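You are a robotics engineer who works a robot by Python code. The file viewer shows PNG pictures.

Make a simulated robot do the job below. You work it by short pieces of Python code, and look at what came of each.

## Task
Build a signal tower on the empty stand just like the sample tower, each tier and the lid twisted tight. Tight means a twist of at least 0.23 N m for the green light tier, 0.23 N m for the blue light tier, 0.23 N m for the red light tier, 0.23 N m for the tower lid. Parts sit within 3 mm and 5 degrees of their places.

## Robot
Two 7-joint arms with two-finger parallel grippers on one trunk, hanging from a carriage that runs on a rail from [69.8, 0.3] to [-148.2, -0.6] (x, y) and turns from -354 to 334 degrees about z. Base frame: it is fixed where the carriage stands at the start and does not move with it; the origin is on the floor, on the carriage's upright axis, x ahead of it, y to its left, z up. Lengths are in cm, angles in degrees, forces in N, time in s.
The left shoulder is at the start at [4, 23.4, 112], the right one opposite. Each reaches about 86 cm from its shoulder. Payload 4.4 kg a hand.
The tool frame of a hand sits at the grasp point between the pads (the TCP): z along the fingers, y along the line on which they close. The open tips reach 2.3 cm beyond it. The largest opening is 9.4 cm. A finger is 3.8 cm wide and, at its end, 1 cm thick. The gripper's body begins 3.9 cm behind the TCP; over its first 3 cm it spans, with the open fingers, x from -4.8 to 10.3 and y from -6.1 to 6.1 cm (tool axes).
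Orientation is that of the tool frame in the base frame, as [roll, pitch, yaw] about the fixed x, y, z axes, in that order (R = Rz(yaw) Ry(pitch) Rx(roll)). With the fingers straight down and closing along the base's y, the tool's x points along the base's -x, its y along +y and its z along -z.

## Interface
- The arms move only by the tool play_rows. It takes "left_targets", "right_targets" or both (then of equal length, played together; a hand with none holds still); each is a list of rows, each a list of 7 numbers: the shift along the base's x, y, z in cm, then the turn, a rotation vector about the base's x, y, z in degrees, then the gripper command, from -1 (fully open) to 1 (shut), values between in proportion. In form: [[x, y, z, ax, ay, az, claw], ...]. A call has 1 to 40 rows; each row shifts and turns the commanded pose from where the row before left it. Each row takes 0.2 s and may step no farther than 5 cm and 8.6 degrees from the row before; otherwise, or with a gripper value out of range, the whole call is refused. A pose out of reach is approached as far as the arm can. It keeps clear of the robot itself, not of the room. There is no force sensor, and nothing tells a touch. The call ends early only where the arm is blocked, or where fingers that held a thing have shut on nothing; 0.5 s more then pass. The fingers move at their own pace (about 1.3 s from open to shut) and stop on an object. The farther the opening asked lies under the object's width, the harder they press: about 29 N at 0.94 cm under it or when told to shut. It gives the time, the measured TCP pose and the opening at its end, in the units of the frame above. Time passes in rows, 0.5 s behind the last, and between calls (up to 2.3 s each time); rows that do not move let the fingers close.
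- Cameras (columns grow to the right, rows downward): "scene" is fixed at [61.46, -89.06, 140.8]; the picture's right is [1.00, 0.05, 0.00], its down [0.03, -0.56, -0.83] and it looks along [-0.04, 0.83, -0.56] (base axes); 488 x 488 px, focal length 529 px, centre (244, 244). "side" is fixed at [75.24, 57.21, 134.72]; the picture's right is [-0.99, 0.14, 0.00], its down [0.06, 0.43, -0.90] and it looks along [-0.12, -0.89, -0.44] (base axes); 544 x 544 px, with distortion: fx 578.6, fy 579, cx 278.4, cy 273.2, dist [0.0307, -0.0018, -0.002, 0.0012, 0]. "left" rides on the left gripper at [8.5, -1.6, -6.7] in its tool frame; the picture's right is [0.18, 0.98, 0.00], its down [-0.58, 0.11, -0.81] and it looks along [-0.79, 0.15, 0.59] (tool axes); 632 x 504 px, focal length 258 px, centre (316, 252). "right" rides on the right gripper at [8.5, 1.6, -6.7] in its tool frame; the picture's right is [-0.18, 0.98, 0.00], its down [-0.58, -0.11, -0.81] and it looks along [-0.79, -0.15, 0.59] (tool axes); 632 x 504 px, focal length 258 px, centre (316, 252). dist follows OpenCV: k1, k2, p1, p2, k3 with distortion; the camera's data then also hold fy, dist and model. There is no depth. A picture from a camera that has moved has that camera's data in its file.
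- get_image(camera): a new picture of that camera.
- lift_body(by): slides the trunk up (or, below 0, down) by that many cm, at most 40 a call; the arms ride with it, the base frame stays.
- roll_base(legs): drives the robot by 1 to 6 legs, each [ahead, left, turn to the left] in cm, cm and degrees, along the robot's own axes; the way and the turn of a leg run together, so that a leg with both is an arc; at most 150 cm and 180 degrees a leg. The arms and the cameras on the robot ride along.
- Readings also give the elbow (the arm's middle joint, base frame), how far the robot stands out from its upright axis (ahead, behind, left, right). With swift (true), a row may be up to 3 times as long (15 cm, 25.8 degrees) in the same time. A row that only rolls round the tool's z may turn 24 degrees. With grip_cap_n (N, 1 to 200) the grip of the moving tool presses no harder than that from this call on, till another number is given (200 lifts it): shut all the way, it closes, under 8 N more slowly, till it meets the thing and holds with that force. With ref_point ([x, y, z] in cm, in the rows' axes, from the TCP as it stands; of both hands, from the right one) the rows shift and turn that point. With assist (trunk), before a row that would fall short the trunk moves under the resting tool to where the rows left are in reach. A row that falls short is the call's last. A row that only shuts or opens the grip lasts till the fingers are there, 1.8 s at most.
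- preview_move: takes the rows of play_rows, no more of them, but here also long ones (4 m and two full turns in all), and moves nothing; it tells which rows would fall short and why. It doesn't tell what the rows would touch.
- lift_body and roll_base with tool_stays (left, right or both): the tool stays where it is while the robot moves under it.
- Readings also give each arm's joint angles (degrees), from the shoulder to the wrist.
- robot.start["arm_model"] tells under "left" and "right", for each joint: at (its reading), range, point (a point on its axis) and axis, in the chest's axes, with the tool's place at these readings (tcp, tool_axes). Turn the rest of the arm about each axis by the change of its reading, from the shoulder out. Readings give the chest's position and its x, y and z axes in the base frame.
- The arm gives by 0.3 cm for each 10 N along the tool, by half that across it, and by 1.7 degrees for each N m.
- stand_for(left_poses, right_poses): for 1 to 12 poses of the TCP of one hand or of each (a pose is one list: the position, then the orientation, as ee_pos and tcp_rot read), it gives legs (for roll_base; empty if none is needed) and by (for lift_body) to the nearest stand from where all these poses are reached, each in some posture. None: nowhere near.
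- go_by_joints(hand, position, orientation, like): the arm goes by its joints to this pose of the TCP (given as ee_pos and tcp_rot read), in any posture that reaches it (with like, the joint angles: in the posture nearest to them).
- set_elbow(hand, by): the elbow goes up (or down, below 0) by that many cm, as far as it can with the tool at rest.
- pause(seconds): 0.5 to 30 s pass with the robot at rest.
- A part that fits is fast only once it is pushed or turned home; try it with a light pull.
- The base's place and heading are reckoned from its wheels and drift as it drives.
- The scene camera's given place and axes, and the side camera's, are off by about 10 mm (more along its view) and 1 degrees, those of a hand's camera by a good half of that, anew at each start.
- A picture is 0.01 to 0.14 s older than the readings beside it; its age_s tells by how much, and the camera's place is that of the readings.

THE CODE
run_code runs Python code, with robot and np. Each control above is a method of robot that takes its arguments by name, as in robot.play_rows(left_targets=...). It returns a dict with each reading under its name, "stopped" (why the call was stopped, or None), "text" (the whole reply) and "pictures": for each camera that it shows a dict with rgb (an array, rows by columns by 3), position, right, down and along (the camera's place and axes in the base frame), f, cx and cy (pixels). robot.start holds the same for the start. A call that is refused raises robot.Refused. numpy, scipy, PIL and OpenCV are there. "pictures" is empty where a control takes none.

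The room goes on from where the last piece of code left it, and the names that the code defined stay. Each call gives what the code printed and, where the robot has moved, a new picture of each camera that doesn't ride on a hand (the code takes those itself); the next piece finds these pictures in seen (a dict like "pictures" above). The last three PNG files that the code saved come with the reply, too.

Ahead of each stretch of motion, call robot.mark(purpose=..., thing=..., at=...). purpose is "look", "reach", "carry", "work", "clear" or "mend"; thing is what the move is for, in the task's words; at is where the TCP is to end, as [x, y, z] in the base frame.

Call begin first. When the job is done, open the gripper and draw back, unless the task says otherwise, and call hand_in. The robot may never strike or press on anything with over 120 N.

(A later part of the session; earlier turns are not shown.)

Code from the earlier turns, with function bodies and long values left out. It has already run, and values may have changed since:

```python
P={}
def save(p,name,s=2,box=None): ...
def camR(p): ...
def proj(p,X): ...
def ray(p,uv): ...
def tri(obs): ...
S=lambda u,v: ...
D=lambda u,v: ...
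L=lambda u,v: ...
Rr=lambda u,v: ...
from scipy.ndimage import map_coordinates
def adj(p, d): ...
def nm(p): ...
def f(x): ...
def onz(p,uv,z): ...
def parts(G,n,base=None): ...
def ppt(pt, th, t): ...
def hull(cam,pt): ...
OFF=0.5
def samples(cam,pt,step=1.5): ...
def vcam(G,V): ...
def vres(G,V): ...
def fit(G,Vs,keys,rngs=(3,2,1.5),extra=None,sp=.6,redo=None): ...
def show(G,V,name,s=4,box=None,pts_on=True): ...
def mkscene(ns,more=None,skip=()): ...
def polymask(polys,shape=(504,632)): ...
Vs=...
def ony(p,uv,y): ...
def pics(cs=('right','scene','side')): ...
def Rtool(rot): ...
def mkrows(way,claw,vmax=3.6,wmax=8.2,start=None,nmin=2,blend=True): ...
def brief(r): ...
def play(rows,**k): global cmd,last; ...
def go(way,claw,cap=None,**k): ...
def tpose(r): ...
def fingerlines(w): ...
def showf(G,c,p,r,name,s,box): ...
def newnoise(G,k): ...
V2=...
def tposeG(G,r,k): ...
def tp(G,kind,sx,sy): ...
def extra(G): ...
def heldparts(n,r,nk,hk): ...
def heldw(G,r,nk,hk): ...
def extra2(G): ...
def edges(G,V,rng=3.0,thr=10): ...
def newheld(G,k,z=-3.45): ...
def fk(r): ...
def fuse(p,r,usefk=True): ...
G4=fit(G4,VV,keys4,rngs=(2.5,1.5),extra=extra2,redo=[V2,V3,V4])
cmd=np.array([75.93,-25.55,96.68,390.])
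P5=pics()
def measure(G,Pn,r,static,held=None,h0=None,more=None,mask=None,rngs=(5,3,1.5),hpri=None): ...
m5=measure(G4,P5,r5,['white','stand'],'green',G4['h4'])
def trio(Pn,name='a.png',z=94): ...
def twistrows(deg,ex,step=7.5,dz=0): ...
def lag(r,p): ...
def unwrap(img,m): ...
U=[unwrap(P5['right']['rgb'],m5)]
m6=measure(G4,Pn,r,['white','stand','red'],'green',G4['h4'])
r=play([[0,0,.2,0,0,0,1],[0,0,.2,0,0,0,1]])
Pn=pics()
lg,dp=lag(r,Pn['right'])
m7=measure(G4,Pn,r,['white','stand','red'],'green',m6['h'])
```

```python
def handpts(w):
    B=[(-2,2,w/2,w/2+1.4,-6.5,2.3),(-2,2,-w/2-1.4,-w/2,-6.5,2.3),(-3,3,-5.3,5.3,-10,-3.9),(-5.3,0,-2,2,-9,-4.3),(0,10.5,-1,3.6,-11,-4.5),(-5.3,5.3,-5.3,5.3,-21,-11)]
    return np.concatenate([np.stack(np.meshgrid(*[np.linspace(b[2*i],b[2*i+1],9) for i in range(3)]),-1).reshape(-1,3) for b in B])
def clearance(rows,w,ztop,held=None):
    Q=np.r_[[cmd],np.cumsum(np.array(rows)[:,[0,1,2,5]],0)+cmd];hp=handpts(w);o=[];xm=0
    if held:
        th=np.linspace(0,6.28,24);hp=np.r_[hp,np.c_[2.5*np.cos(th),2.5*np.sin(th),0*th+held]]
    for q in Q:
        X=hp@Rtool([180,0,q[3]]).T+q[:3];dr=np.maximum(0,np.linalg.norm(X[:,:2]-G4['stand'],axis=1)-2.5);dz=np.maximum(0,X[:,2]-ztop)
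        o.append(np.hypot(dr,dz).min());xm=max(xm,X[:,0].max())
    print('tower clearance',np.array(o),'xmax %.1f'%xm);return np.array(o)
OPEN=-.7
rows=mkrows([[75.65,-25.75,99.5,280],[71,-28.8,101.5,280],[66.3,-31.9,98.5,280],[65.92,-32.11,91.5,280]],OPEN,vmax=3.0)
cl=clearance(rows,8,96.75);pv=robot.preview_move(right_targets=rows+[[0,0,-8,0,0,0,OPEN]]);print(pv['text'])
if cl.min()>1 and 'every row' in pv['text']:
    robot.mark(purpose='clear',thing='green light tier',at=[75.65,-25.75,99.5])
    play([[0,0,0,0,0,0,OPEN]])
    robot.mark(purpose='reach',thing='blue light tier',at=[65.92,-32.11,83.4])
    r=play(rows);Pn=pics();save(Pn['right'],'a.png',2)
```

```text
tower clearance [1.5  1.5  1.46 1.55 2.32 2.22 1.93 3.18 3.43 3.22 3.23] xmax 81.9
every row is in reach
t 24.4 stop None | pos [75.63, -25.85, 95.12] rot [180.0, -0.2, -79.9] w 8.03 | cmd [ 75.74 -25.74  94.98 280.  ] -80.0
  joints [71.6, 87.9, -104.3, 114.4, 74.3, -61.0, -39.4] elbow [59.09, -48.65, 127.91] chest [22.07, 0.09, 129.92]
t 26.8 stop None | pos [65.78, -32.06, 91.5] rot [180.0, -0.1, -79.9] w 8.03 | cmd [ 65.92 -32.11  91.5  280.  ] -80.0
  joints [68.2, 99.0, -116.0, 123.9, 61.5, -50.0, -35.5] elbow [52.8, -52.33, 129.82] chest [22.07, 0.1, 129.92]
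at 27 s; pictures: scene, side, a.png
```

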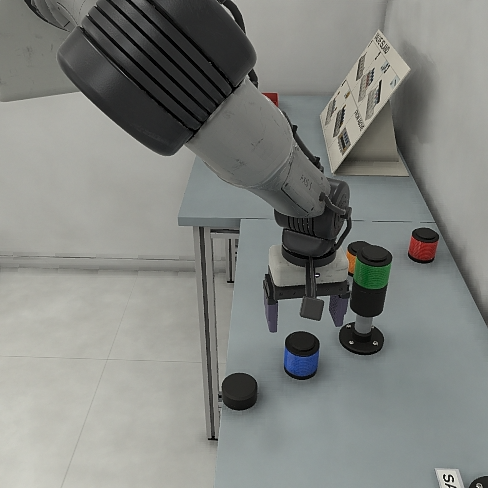

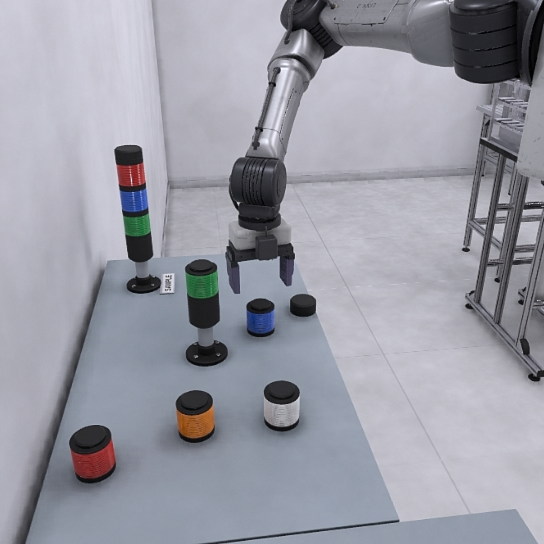

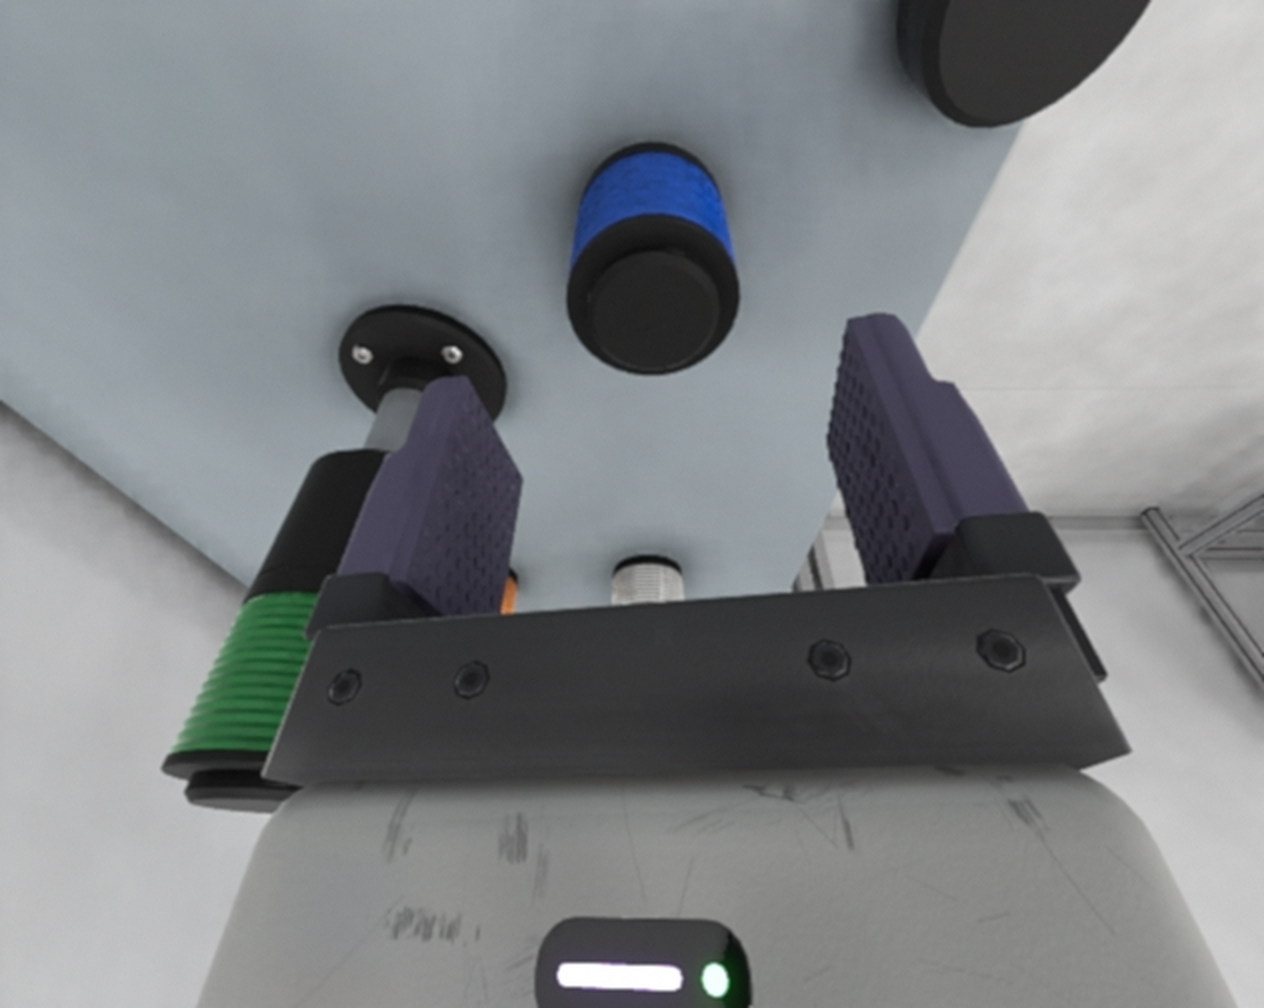

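```python
mR8=polymask([np.array([(425,380),(470,374),(524,480),(500,612),(865,585),(826,440),(848,316),(895,312),(955,380),(1080,575),(1240,1008),(160,1008),(263,775),(305,630),(325,575),(385,455)])/2])
m=measure(G4,Pn,r,['blue','lid','stand'],mask=mR8)
d=np.r_[G4['blue'],83.45]-m['t'];print(d)
assert np.linalg.norm(d[:2])<.5
robot.mark(purpose='reach',thing='blue light tier',at=[65.92,-32.11,83.45])
e=cmd+np.r_[d,0]
rows=mkrows([e+[0,0,4,0],e],OPEN,vmax=2.8);clearance(rows,8,96.75)
r=play(rows+[[0,0,0,0,0,0,1]],grip_cap_n=20);Pn=pics()
mb=measure(G4,Pn,r,['stand'],'blue',[0,0,-3.47,0,0]);show(mb['G'],mb['V'],'a.png',2)
```

```text
fused [ 65.81 -31.99  91.48] [-179.95   -0.21  -79.88] seen tcp [ 65.87 -32.03  91.38] -cmd [-0.05  0.08 -0.12] rms 0.14
[ 0.06 -0.08 -7.93]
tower clearance [3.23 3.22 3.22 3.03 2.97 2.97] xmax 72.1
t 30.2 stop None | pos [65.82, -32.21, 83.55] rot [-179.9, -0.2, -79.9] w 4.92 | cmd [ 65.98 -32.19  83.57 280.  ] -80.0
  joints [61.5, 88.1, -121.6, 113.6, 53.7, -38.3, -26.1] elbow [58.03, -49.38, 126.85] chest [22.06, 0.1, 129.92]
fused [ 65.83 -32.2   83.56] [-179.92   -0.34  -79.9 ] seen tcp [ 65.89 -32.17  83.57] -cmd [-0.09  0.02 -0.  ] rms 0.15
held [-0.08  0.   -3.62 -0.02  0.61] at [ 65.88 -32.07  79.95] off axis [-9.85 -6.43]
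at 30 s; pictures: scene, side, a.png
```

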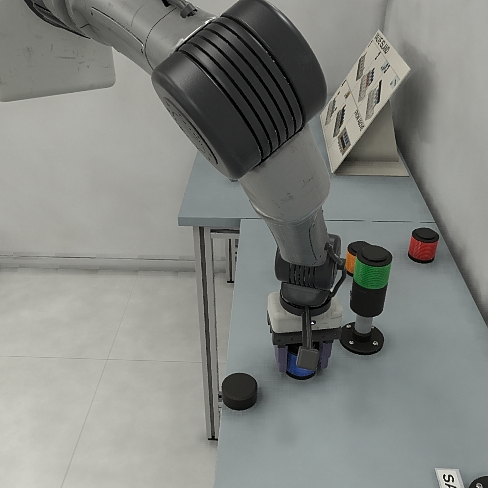

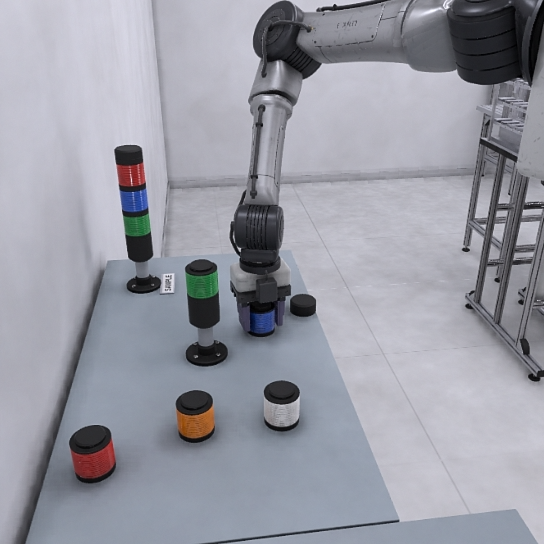

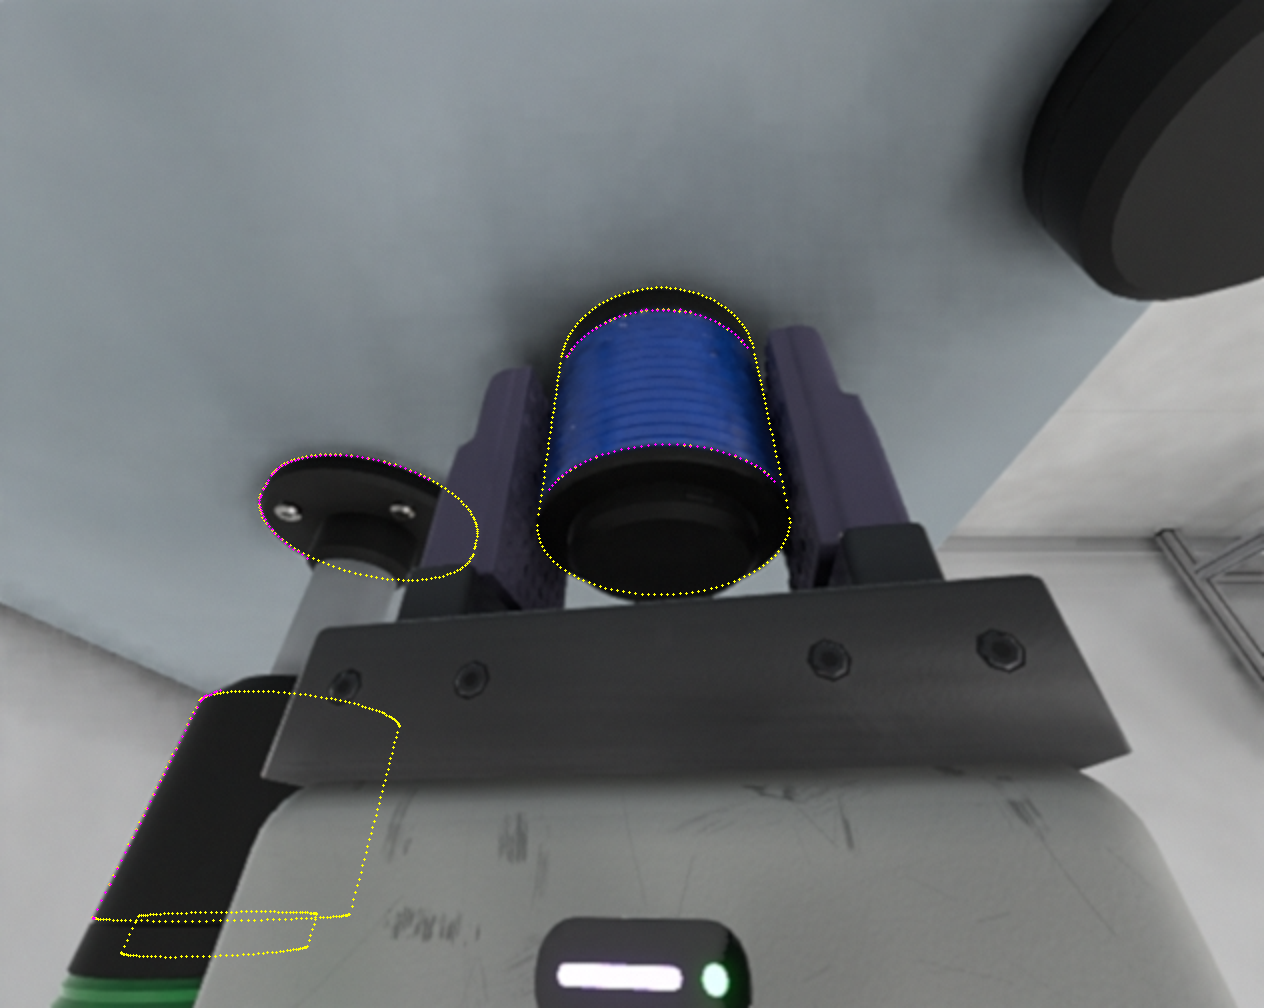

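```python
def tower(n):
    def f(G):
        o=[]
        for k,c in enumerate(['green','blue','red','lid'][:n]):
            for pt in parts(G,c,base=np.r_[G['stand'],G['zs'][0]+5.0*k]): pt['o']='stand';o.append(pt)
        return o
    return f
robot.mark(purpose='carry',thing='blue light tier',at=[75.76,-25.72,99.9])
rows=mkrows([[66.1,-32.1,95,282],[68.8,-30.2,101.3,285],[73.3,-27.3,102.8,288],[75.78,-25.74,101.8,290]],1,vmax=3.2)
cl=clearance(rows,5,96.75,held=3.7)
assert cl.min()>1.2 and 'every row' in robot.preview_move(right_targets=rows+[[0,0,-2,0,0,0,1]]+[[0,0,0,0,0,-20,1]]*8)['text']
r=play(rows);Pn=pics()
mb=measure(G4,Pn,r,['stand','red','white'],'blue',mb['h'],more=tower(1));show(mb['G'],mb['V'],'b.png',3,(170,0,500,320));trio(Pn,z=99)
```

```text
tower clearance [2.97 2.97 3.21 3.19 3.16 4.25 3.66 2.73 2.12 2.34 1.87 1.35] xmax 82.6
t 33.0 stop None | pos [75.78, -25.64, 101.81] rot [-180.0, -0.1, -70.0] w 4.92 | cmd [ 75.78 -25.74 101.8  290.  ] -69.99999999999994
  joints [72.0, 92.6, -93.5, 119.3, 79.9, -70.9, -51.8] elbow [56.99, -49.98, 129.18] chest [22.01, 0.07, 129.85]
fused [ 75.75 -25.67 101.84] [-180.     -0.01  -69.91] seen tcp [ 75.84 -25.68 101.78] -cmd [ 0.06  0.06 -0.02] rms 0.24
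held [-0.09  0.   -3.62 -0.07  0.6 ] at [ 75.8  -25.56  98.16] off axis [0.07 0.08]
at 33 s; pictures: scene, side, b.png, a.png
```

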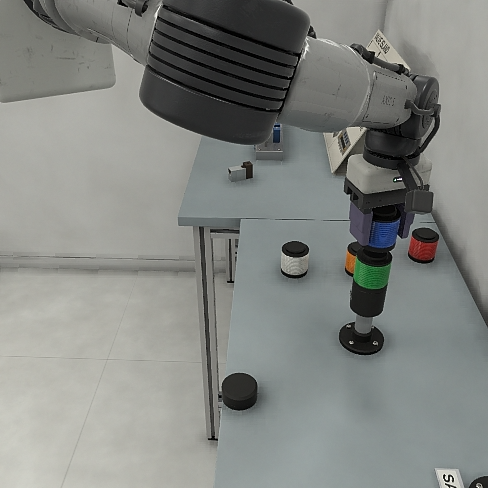

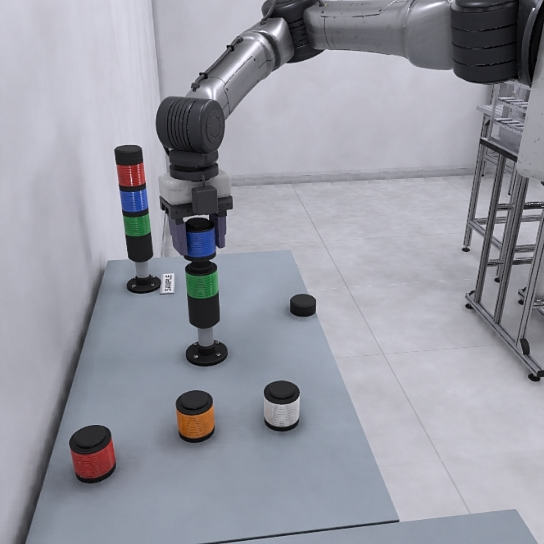

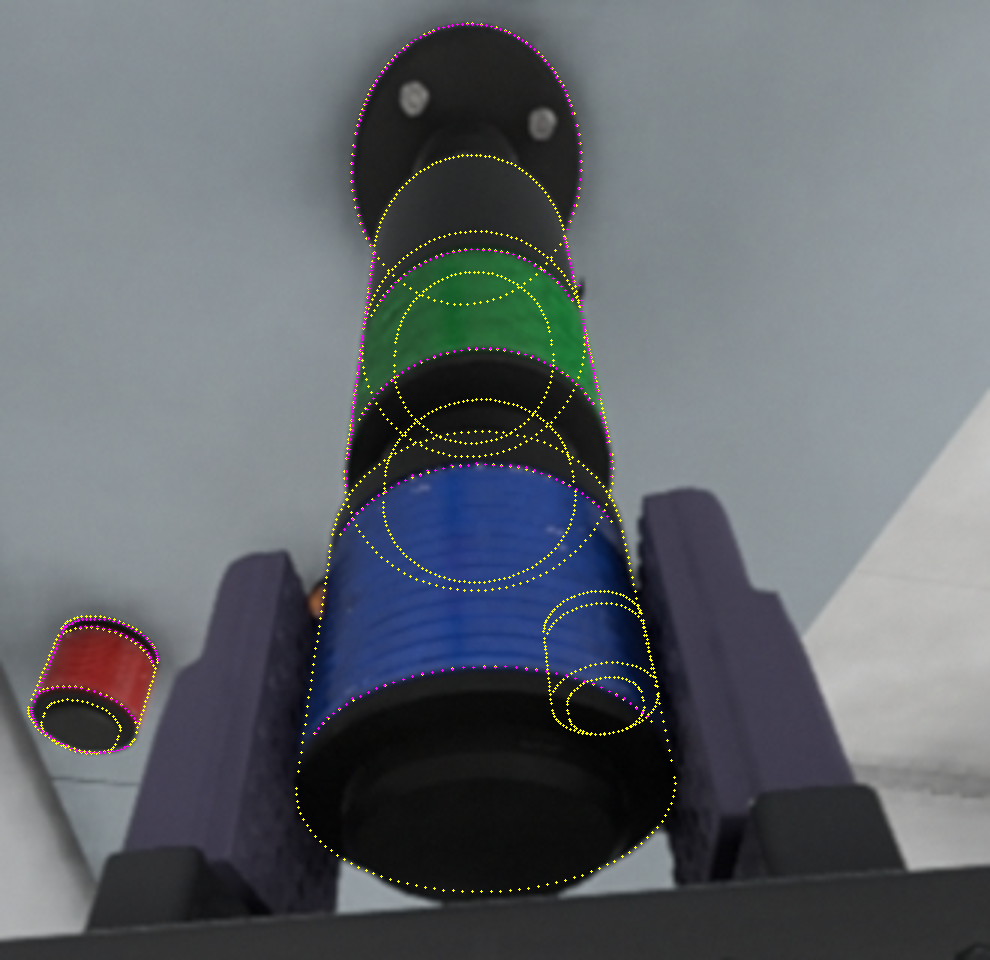

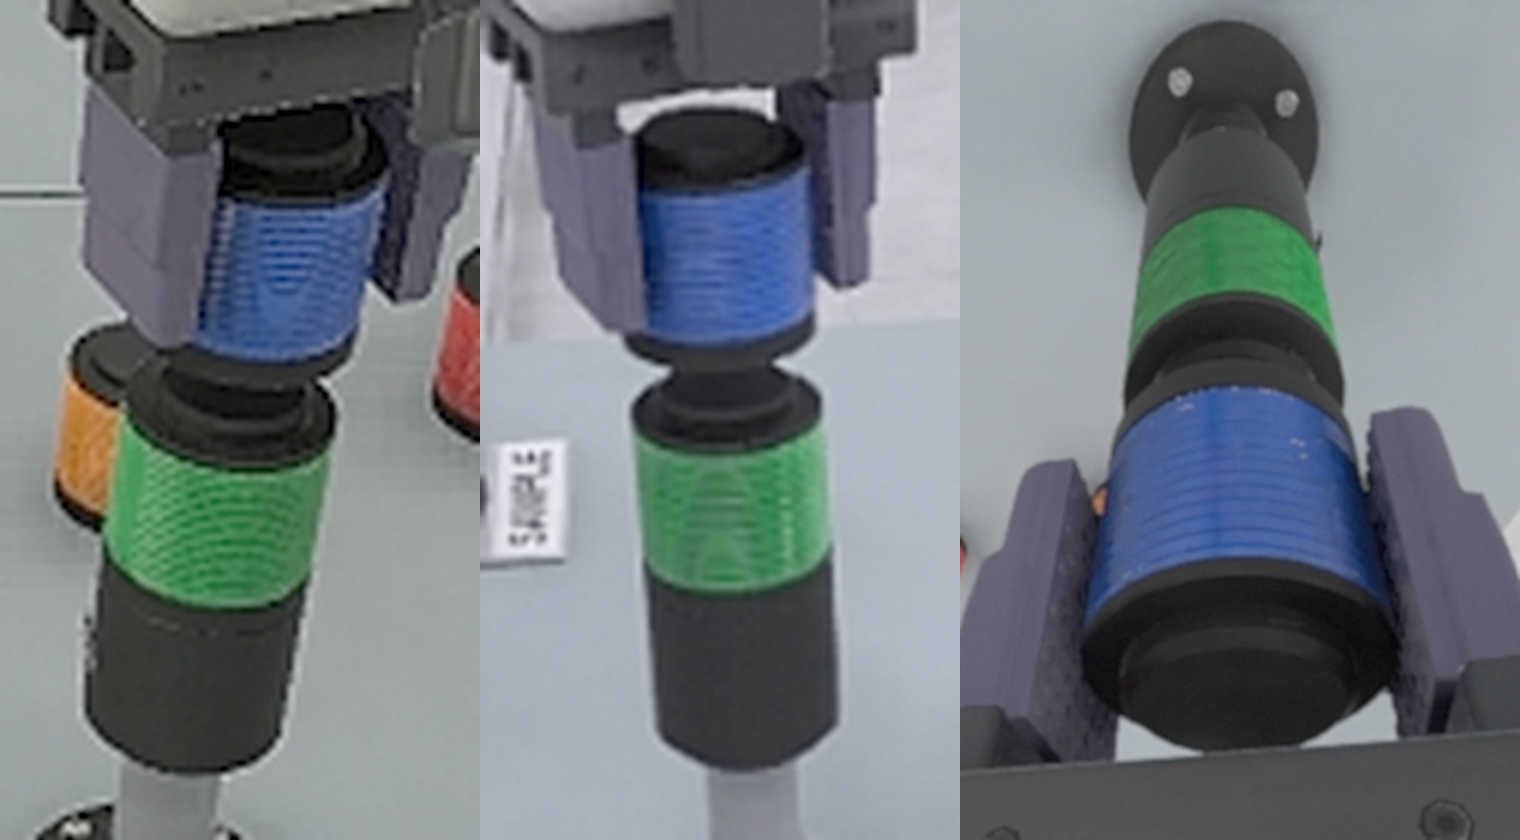

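```python
def setdown(m,n,col,thing,dx,dy):
    dz=G4['zs'][0]+5*n-.1-m['hw'][2]
    robot.mark(purpose='carry',thing=thing,at=[float(a) for a in cmd[:3]+[dx,dy,dz]])
    r=play([[dx*(i==0),dy*(i==0),float(dz*f),0,0,0,1] for i,f in enumerate([.36,.3,.2,.14])]);Pn=pics()
    return measure(G4,Pn,r,['stand'],col,m['h'],more=tower(n)),Pn
mb2,Pn=setdown(mb,1,'blue','blue light tier',-.06,-.02);trio(Pn,'b.png',z=99)
if mb2['hw'][2]<96.13+.35:
    robot.mark(purpose='work',thing='blue light tier',at=[float(a) for a in cmd[:3]])
    r=play(twistrows(108,-.07,step=8.4));Pn=pics();lg,dp=lag(r,Pn['right']);print('LAG %.2f'%lg,dp)
    mb3=measure(G4,Pn,r,['stand'],'blue',mb['h'],more=tower(1));trio(Pn,z=99)
```

```text
t 34.2 stop None | pos [75.71, -25.85, 99.91] rot [-180.0, 0.0, -69.9] w 4.92 | cmd [ 75.72 -25.76  99.67 290.  ] -69.99999999999994
  joints [70.1, 91.6, -94.7, 118.3, 78.4, -68.1, -51.3] elbow [57.64, -49.74, 128.83] chest [22.04, 0.06, 129.87]
fused [ 75.68 -25.71  99.98] [-179.99    0.07  -69.86] seen tcp [ 75.75 -25.69  99.9 ] -cmd [0.03 0.07 0.23] rms 0.20
held [-0.07 -0.   -3.62 -0.04  0.36] at [ 75.71 -25.59  96.29] off axis [-0.02  0.05]
t 37.2 stop None | pos [75.61, -25.64, 99.8] rot [-179.9, 0.0, -177.2] w 4.93 | cmd [ 75.63 -25.7   99.67 182.  ] -177.99999999999994
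  joints [65.1, 91.5, -90.1, 118.4, 78.0, -67.8, 56.4] elbow [57.73, -49.75, 128.64] chest [22.03, 0.06, 129.85]
LAG 0.81 [-0.02  0.05  0.12]
fused [ 75.61 -25.65  99.79] [-179.93   -0.   -177.19] seen tcp [ 75.64 -25.65  99.64] -cmd [ 0.02  0.04 -0.03] rms 0.21
held [-0.14 -0.   -3.57  0.01  0.22] at [ 75.8  -25.64  96.06] off axis [ 0.08 -0.  ]
at 37 s; pictures: scene, side, b.png, a.png
```

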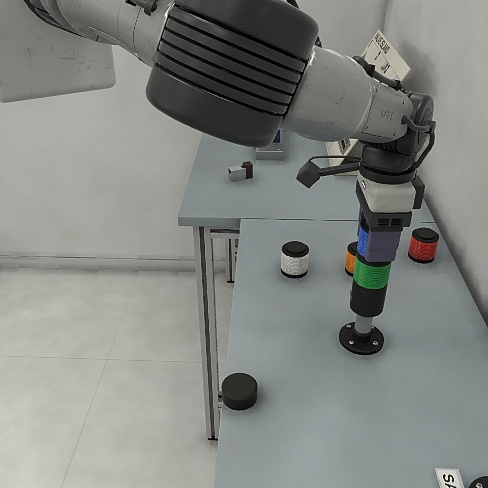

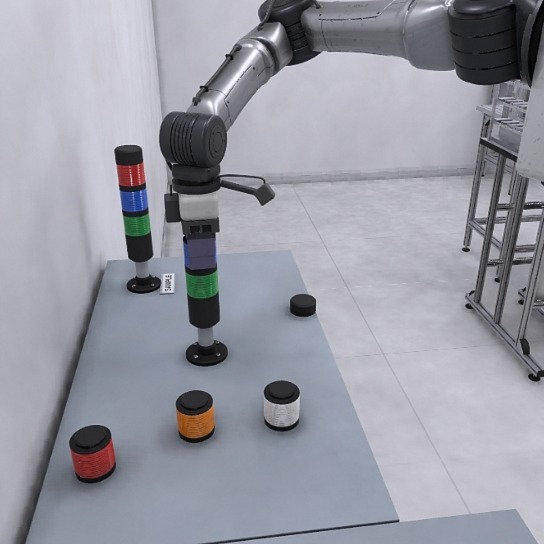

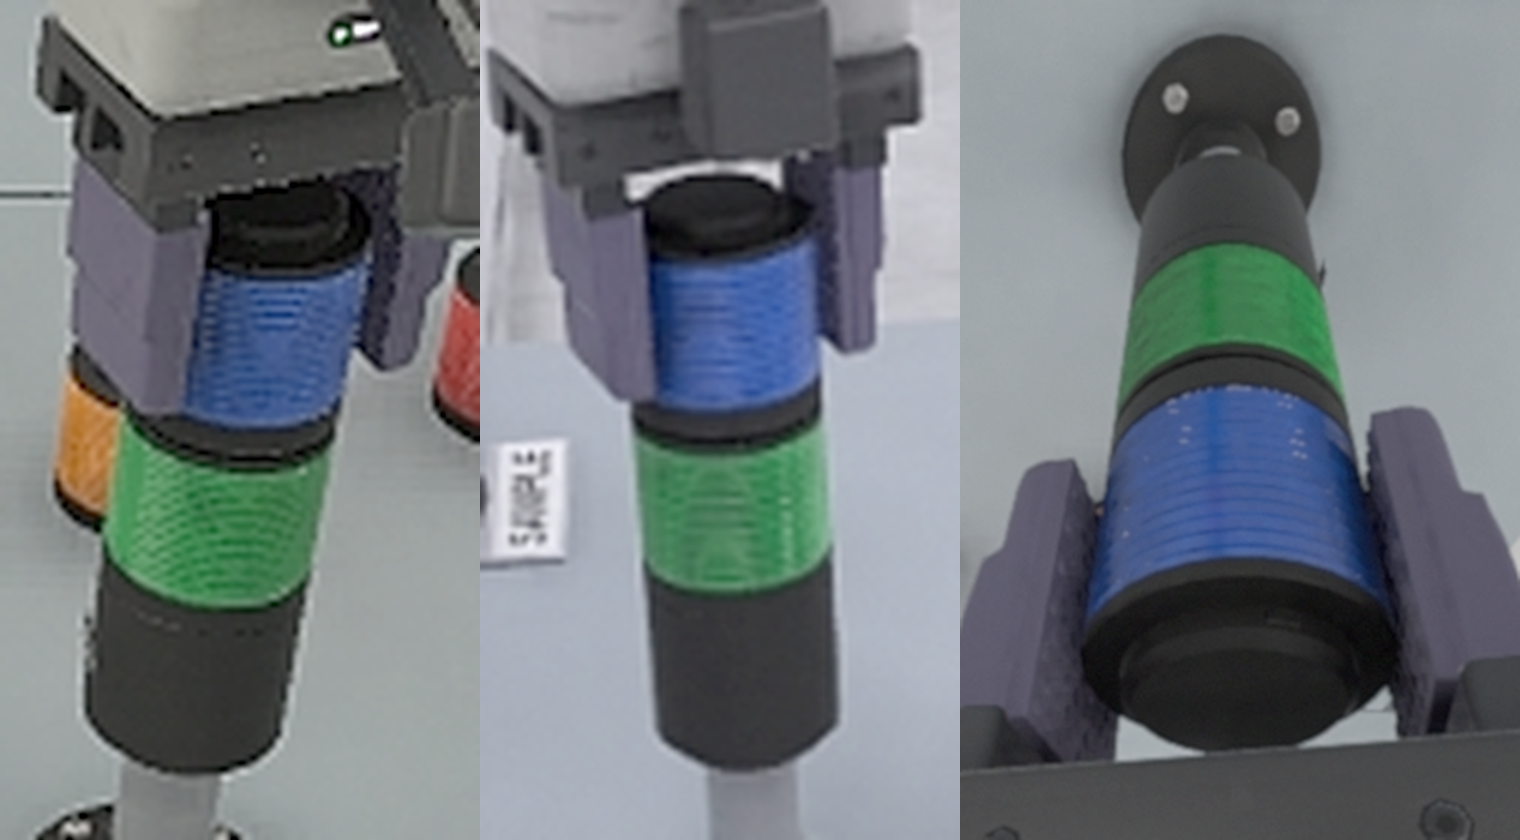

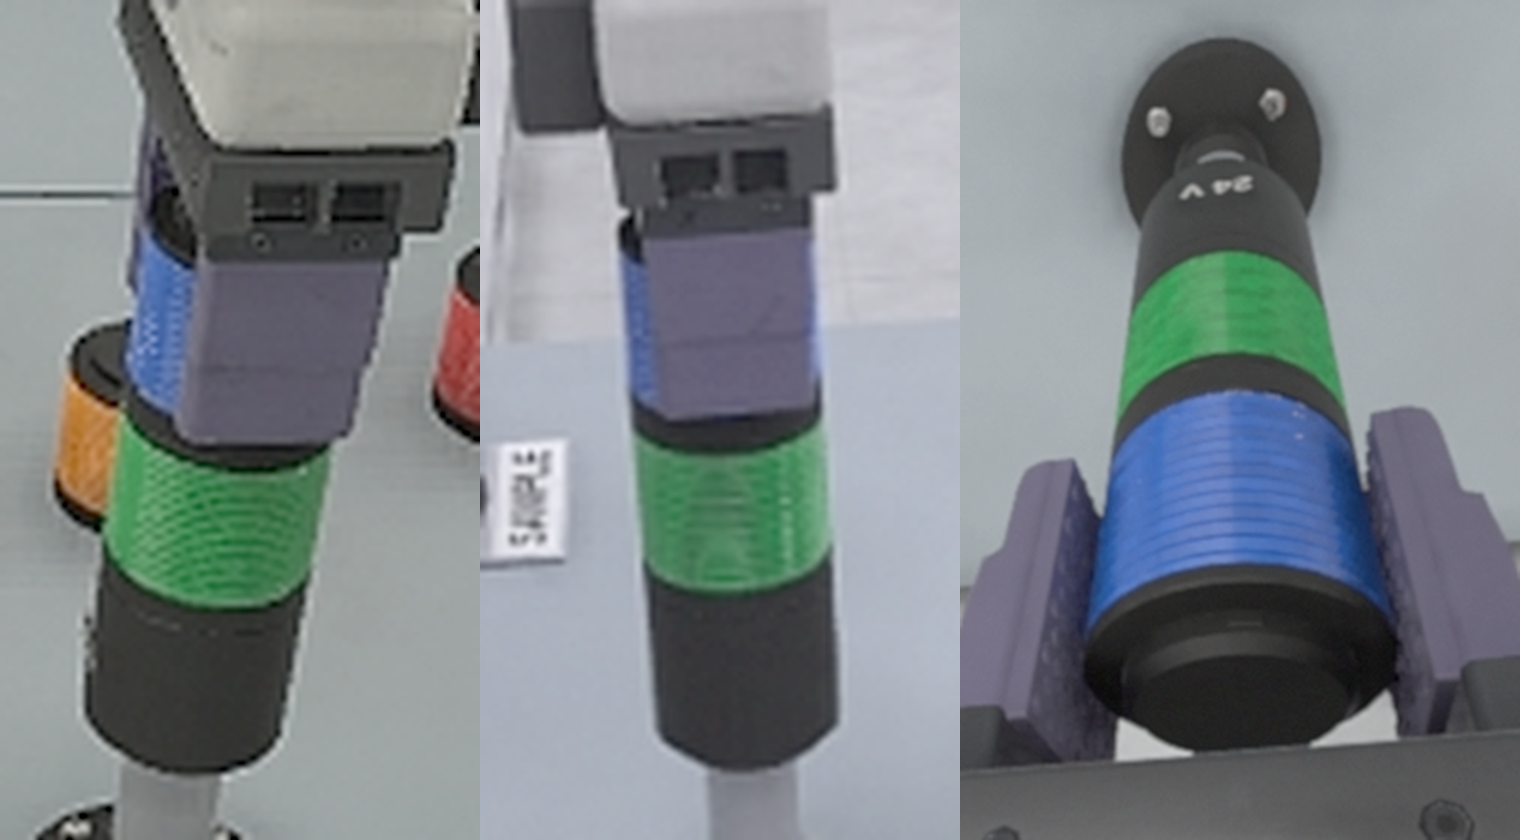

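```python
robot.mark(purpose='work',thing='blue light tier',at=[float(a) for a in cmd[:3]+[0,0,.4]])
r=play([[0,0,.2,0,0,0,1],[0,0,.2,0,0,0,1]]);Pn=pics();lg,dp=lag(r,Pn['right']);print('LAG %.2f'%lg,dp)
mb4=measure(G4,Pn,r,['stand'],'blue',mb3['h'],more=tower(1))
sc=adj(P['scene'],G4['cam_scene']);sd=adj(P['side'],G4['cam_side']);lc=vcam(G4,Vs[2]);rc=vcam(G4,Vs[3])
print('side wall foot',onz(sd,np.array([426,472])/2.5,0),onz(sd,np.array([412,640])/2.5,0))
print('right wall foot',onz(rc,np.array([2,265])/1.5,0),onz(rc,np.array([1240-948,211])/1.5,0))
print('table back',onz(rc,np.array([1347-948,382])/1.5,80),onz(vcam(G4,V2),np.array([314,503])/2,80))
def cross2(c1,u1,c2,u2):
    a=ray(c1,u1)[:2];b=ray(c2,u2)[:2];t=np.linalg.solve(np.c_[a,-b],c2['position'][:2]-c1['position'][:2]);return c1['position'][:2]+a*t[0]
print('corner',cross2(sc,np.array([966,20])/2.5,lc,np.array([945,568])/1.5))
print('wrist',[ony(sc,np.array(u),-25.7) for u in[(432,112),(436,126),(424,195)]],[ony(sd,np.array(u),-25.7) for u in[(160,130),(164,205)]])
save(Pn['scene'],'a.png',6,(330,70,470,270));save(Pn['side'],'b.png',6,(140,60,290,280));save(P['right'],'c.png',5,(0,110,260,220))
```

```text
t 37.7 stop None | pos [75.61, -25.64, 99.81] rot [-180.0, -0.1, -177.4] w 4.96 | cmd [ 75.63 -25.7  100.07 182.  ] -177.99999999999994
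  joints [65.1, 91.6, -90.0, 118.3, 78.2, -68.0, 56.3] elbow [57.73, -49.75, 128.64] chest [22.01, 0.09, 129.83]
LAG 0.66 [-0.01  0.01 -0.25]
fused [ 75.62 -25.69  99.82] [-179.93   -0.12 -177.34] seen tcp [ 75.59 -25.65  99.69] -cmd [-0.04  0.04 -0.38] rms 0.19
held [-0.17  0.   -3.6   0.03  0.48] at [ 75.79 -25.65  96.09] off axis [ 0.06 -0.01]
side wall foot [  98.46 -368.72    0.  ] [  98.02 -246.13    0.  ]
right wall foot [ 100.08 -239.86    0.  ] [  99.6 -115.5   -0. ]
table back [ 96.71 -66.08  80.  ] [96.35 11.26 80.  ]
corner [ 97.1  100.19]
wrist [array([ 79.79, -25.7 , 117.12]), array([ 80.6 , -25.7 , 115.38]), array([ 80.87, -25.7 , 105.95])] [array([ 80.08, -25.7 , 117.44]), array([ 80.5 , -25.7 , 106.58])]
at 38 s; pictures: scene, side, a.png, b.png, c.png
```

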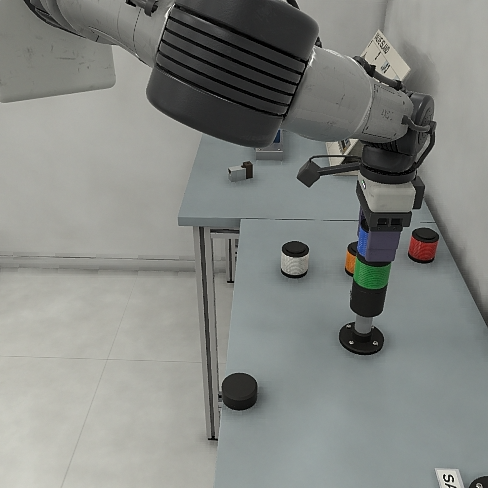

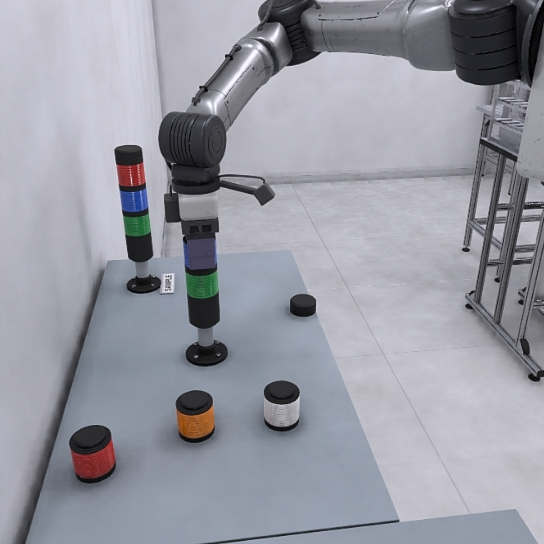

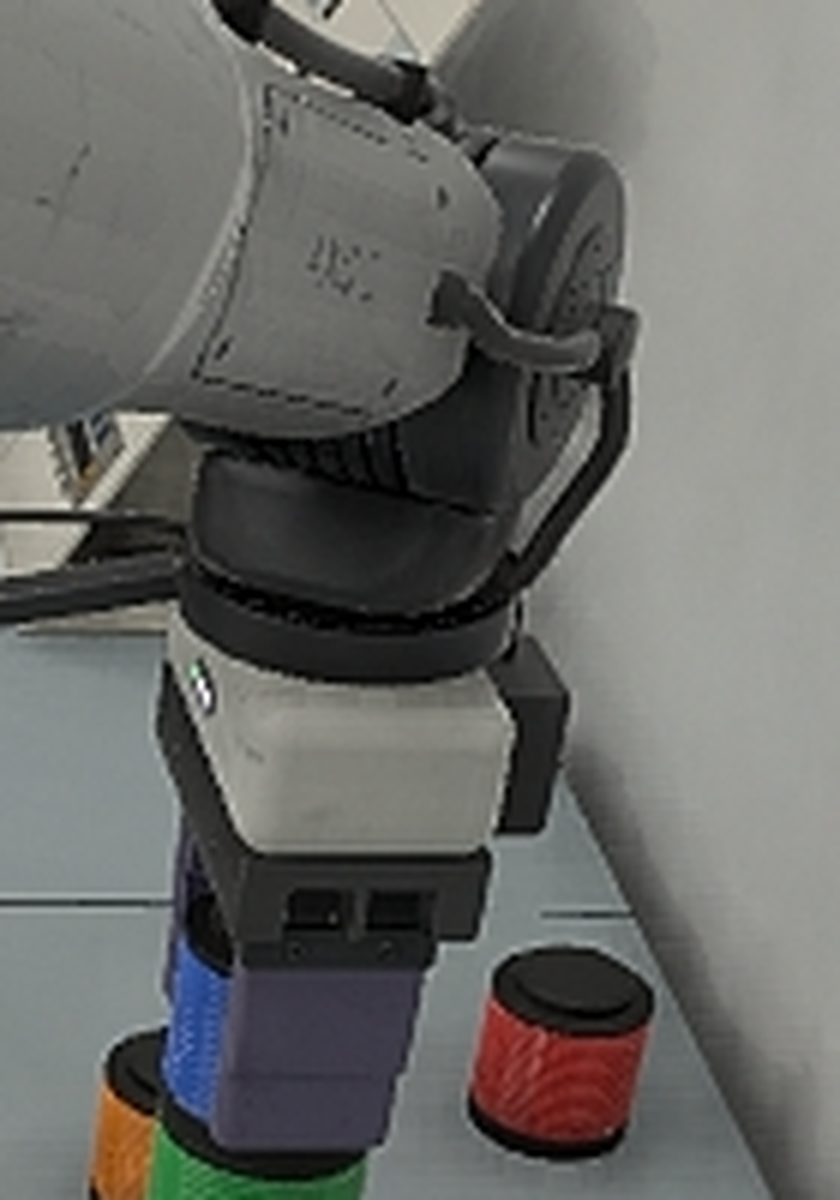

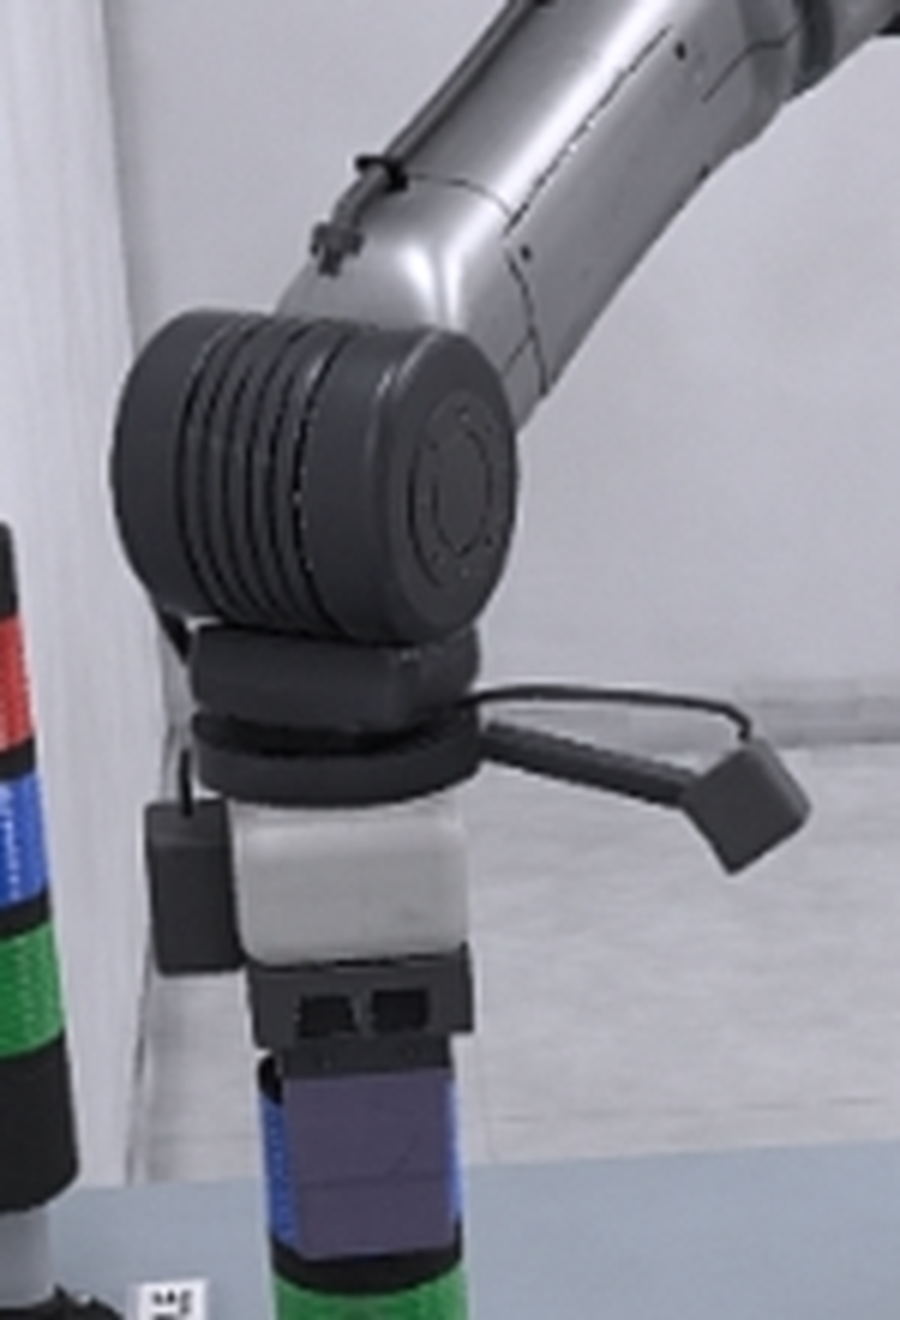

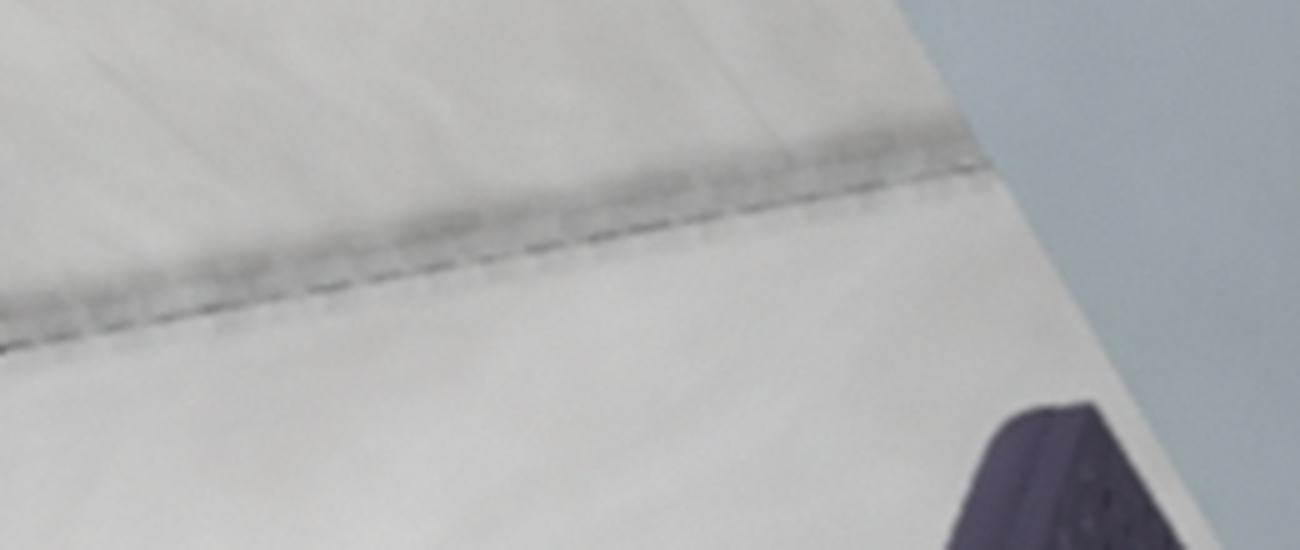

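```python
rows=mkrows([[75.7,-25.55,104.5,182],[79,-20,106.3,182],[87.5,-5,100,181],[90.35,-1.78,91.5,180]],OPEN,vmax=3.4)
cl=clearance(rows,8,101.75);pv=robot.preview_move(right_targets=rows+[[0,0,-8,0,0,0,OPEN]]);print(pv['text'])
if cl.min()>1 and 'every row' in pv['text']:
    robot.mark(purpose='clear',thing='blue light tier',at=[75.7,-25.55,104.5])
    play([[0,0,0,0,0,0,OPEN]])
    robot.mark(purpose='reach',thing='red light tier',at=[90.44,-1.78,83.45])
    r=play(rows);Pn=pics();m=measure(G4,Pn,r,['red'],mask=mR8);show(m['G'],m['V'],'a.png',2)
```

```text
tower clearance [ 1.45  1.46  1.47  1.62  2.19  2.23  4.02  6.78  9.72 12.58 14.99 16.84 17.67 18.05 18.29] xmax 95.6
every row is in reach
t 38.7 stop None | pos [75.48, -25.72, 100.08] rot [-179.9, -0.1, -178.0] w 8.04 | cmd [ 75.63 -25.7  100.07 182.  ] -177.99999999999994
  joints [65.2, 91.7, -89.8, 118.5, 78.4, -68.3, 57.0] elbow [57.36, -49.71, 128.76] chest [22.02, 0.07, 129.86]
t 42.0 stop None | pos [90.2, -1.69, 91.44] rot [-179.8, 0.0, 179.8] w 8.04 | cmd [ 90.35  -1.78  91.5  180.  ] -180.0
  joints [65.8, 45.8, -86.3, 73.9, 77.2, -72.5, 59.7] elbow [71.87, -26.84, 118.35] chest [22.02, 0.07, 129.84]
fused [90.23 -1.69 91.56] [-179.74   -0.07  179.84] seen tcp [90.26 -1.67 91.49] -cmd [-0.09  0.11 -0.01] rms 0.16
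at 42 s; pictures: scene, side, a.png
```

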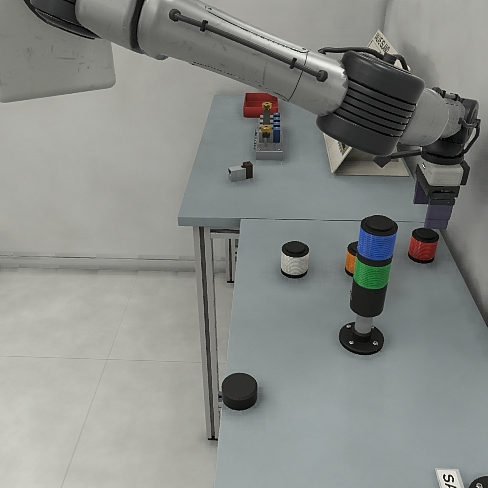

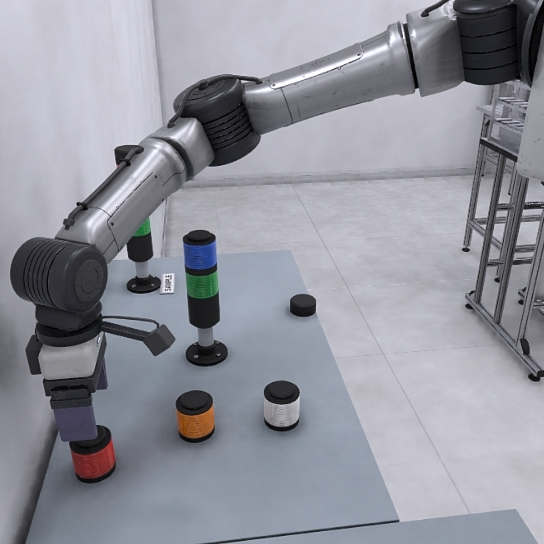

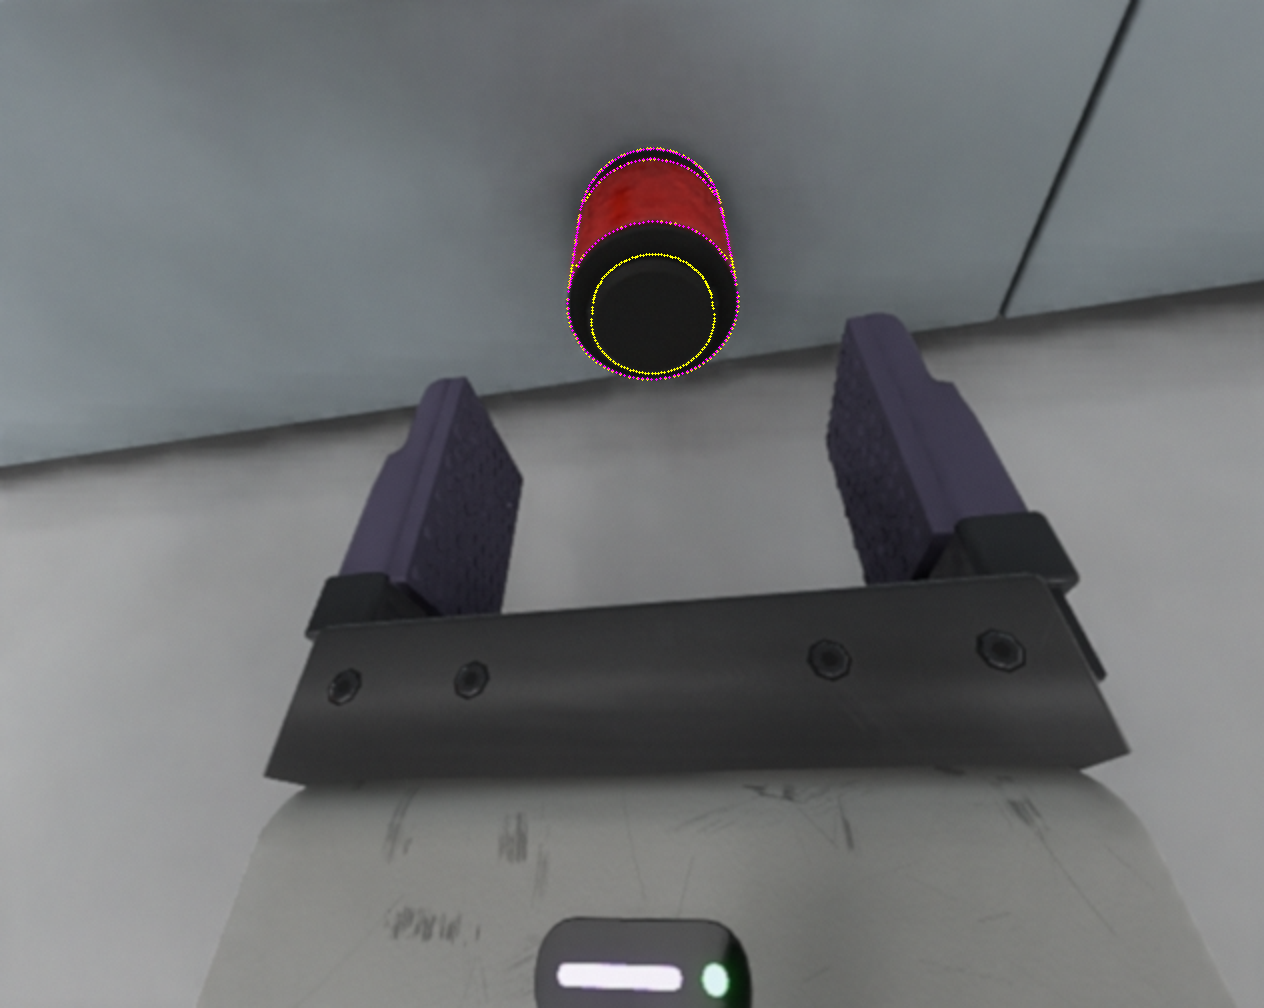

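```python
d=np.r_[G4['red'],83.45]-m['t'];d[1]*=.6;print(d)
robot.mark(purpose='reach',thing='red light tier',at=[90.44,-1.78,83.45])
e=cmd+np.r_[d,0]
rows=mkrows([e+[0,0,4,0],e],OPEN,vmax=2.8)
r=play(rows+[[0,0,0,0,0,0,1]],grip_cap_n=20);Pn=pics()
mr=measure(G4,Pn,r,[],'red',[0,0,-3.47,0,0],hpri=[.15,.03,.07,.15,.5]);show(mr['G'],mr['V'],'a.png',2)
```

```text
[ 0.18 -0.07 -8.04]
t 45.5 stop None | pos [90.46, -1.89, 83.54] rot [-179.8, 0.0, 179.8] w 4.94 | cmd [ 90.53  -1.85  83.46 180.  ] -180.0
  joints [59.0, 39.9, -85.8, 62.0, 75.6, -65.3, 54.6] elbow [70.71, -23.76, 114.18] chest [22.02, 0.07, 129.84]
fused [90.46 -1.9  83.55] [-179.74   -0.02  179.81] seen tcp [90.46 -1.9  83.55] -cmd [-0.07 -0.05  0.09] rms 0.17
held [-0.03  0.01 -3.5  -0.07  0.28] at [90.5  -1.92 80.05] off axis [14.78 23.73]
at 46 s; pictures: scene, side, a.png
```

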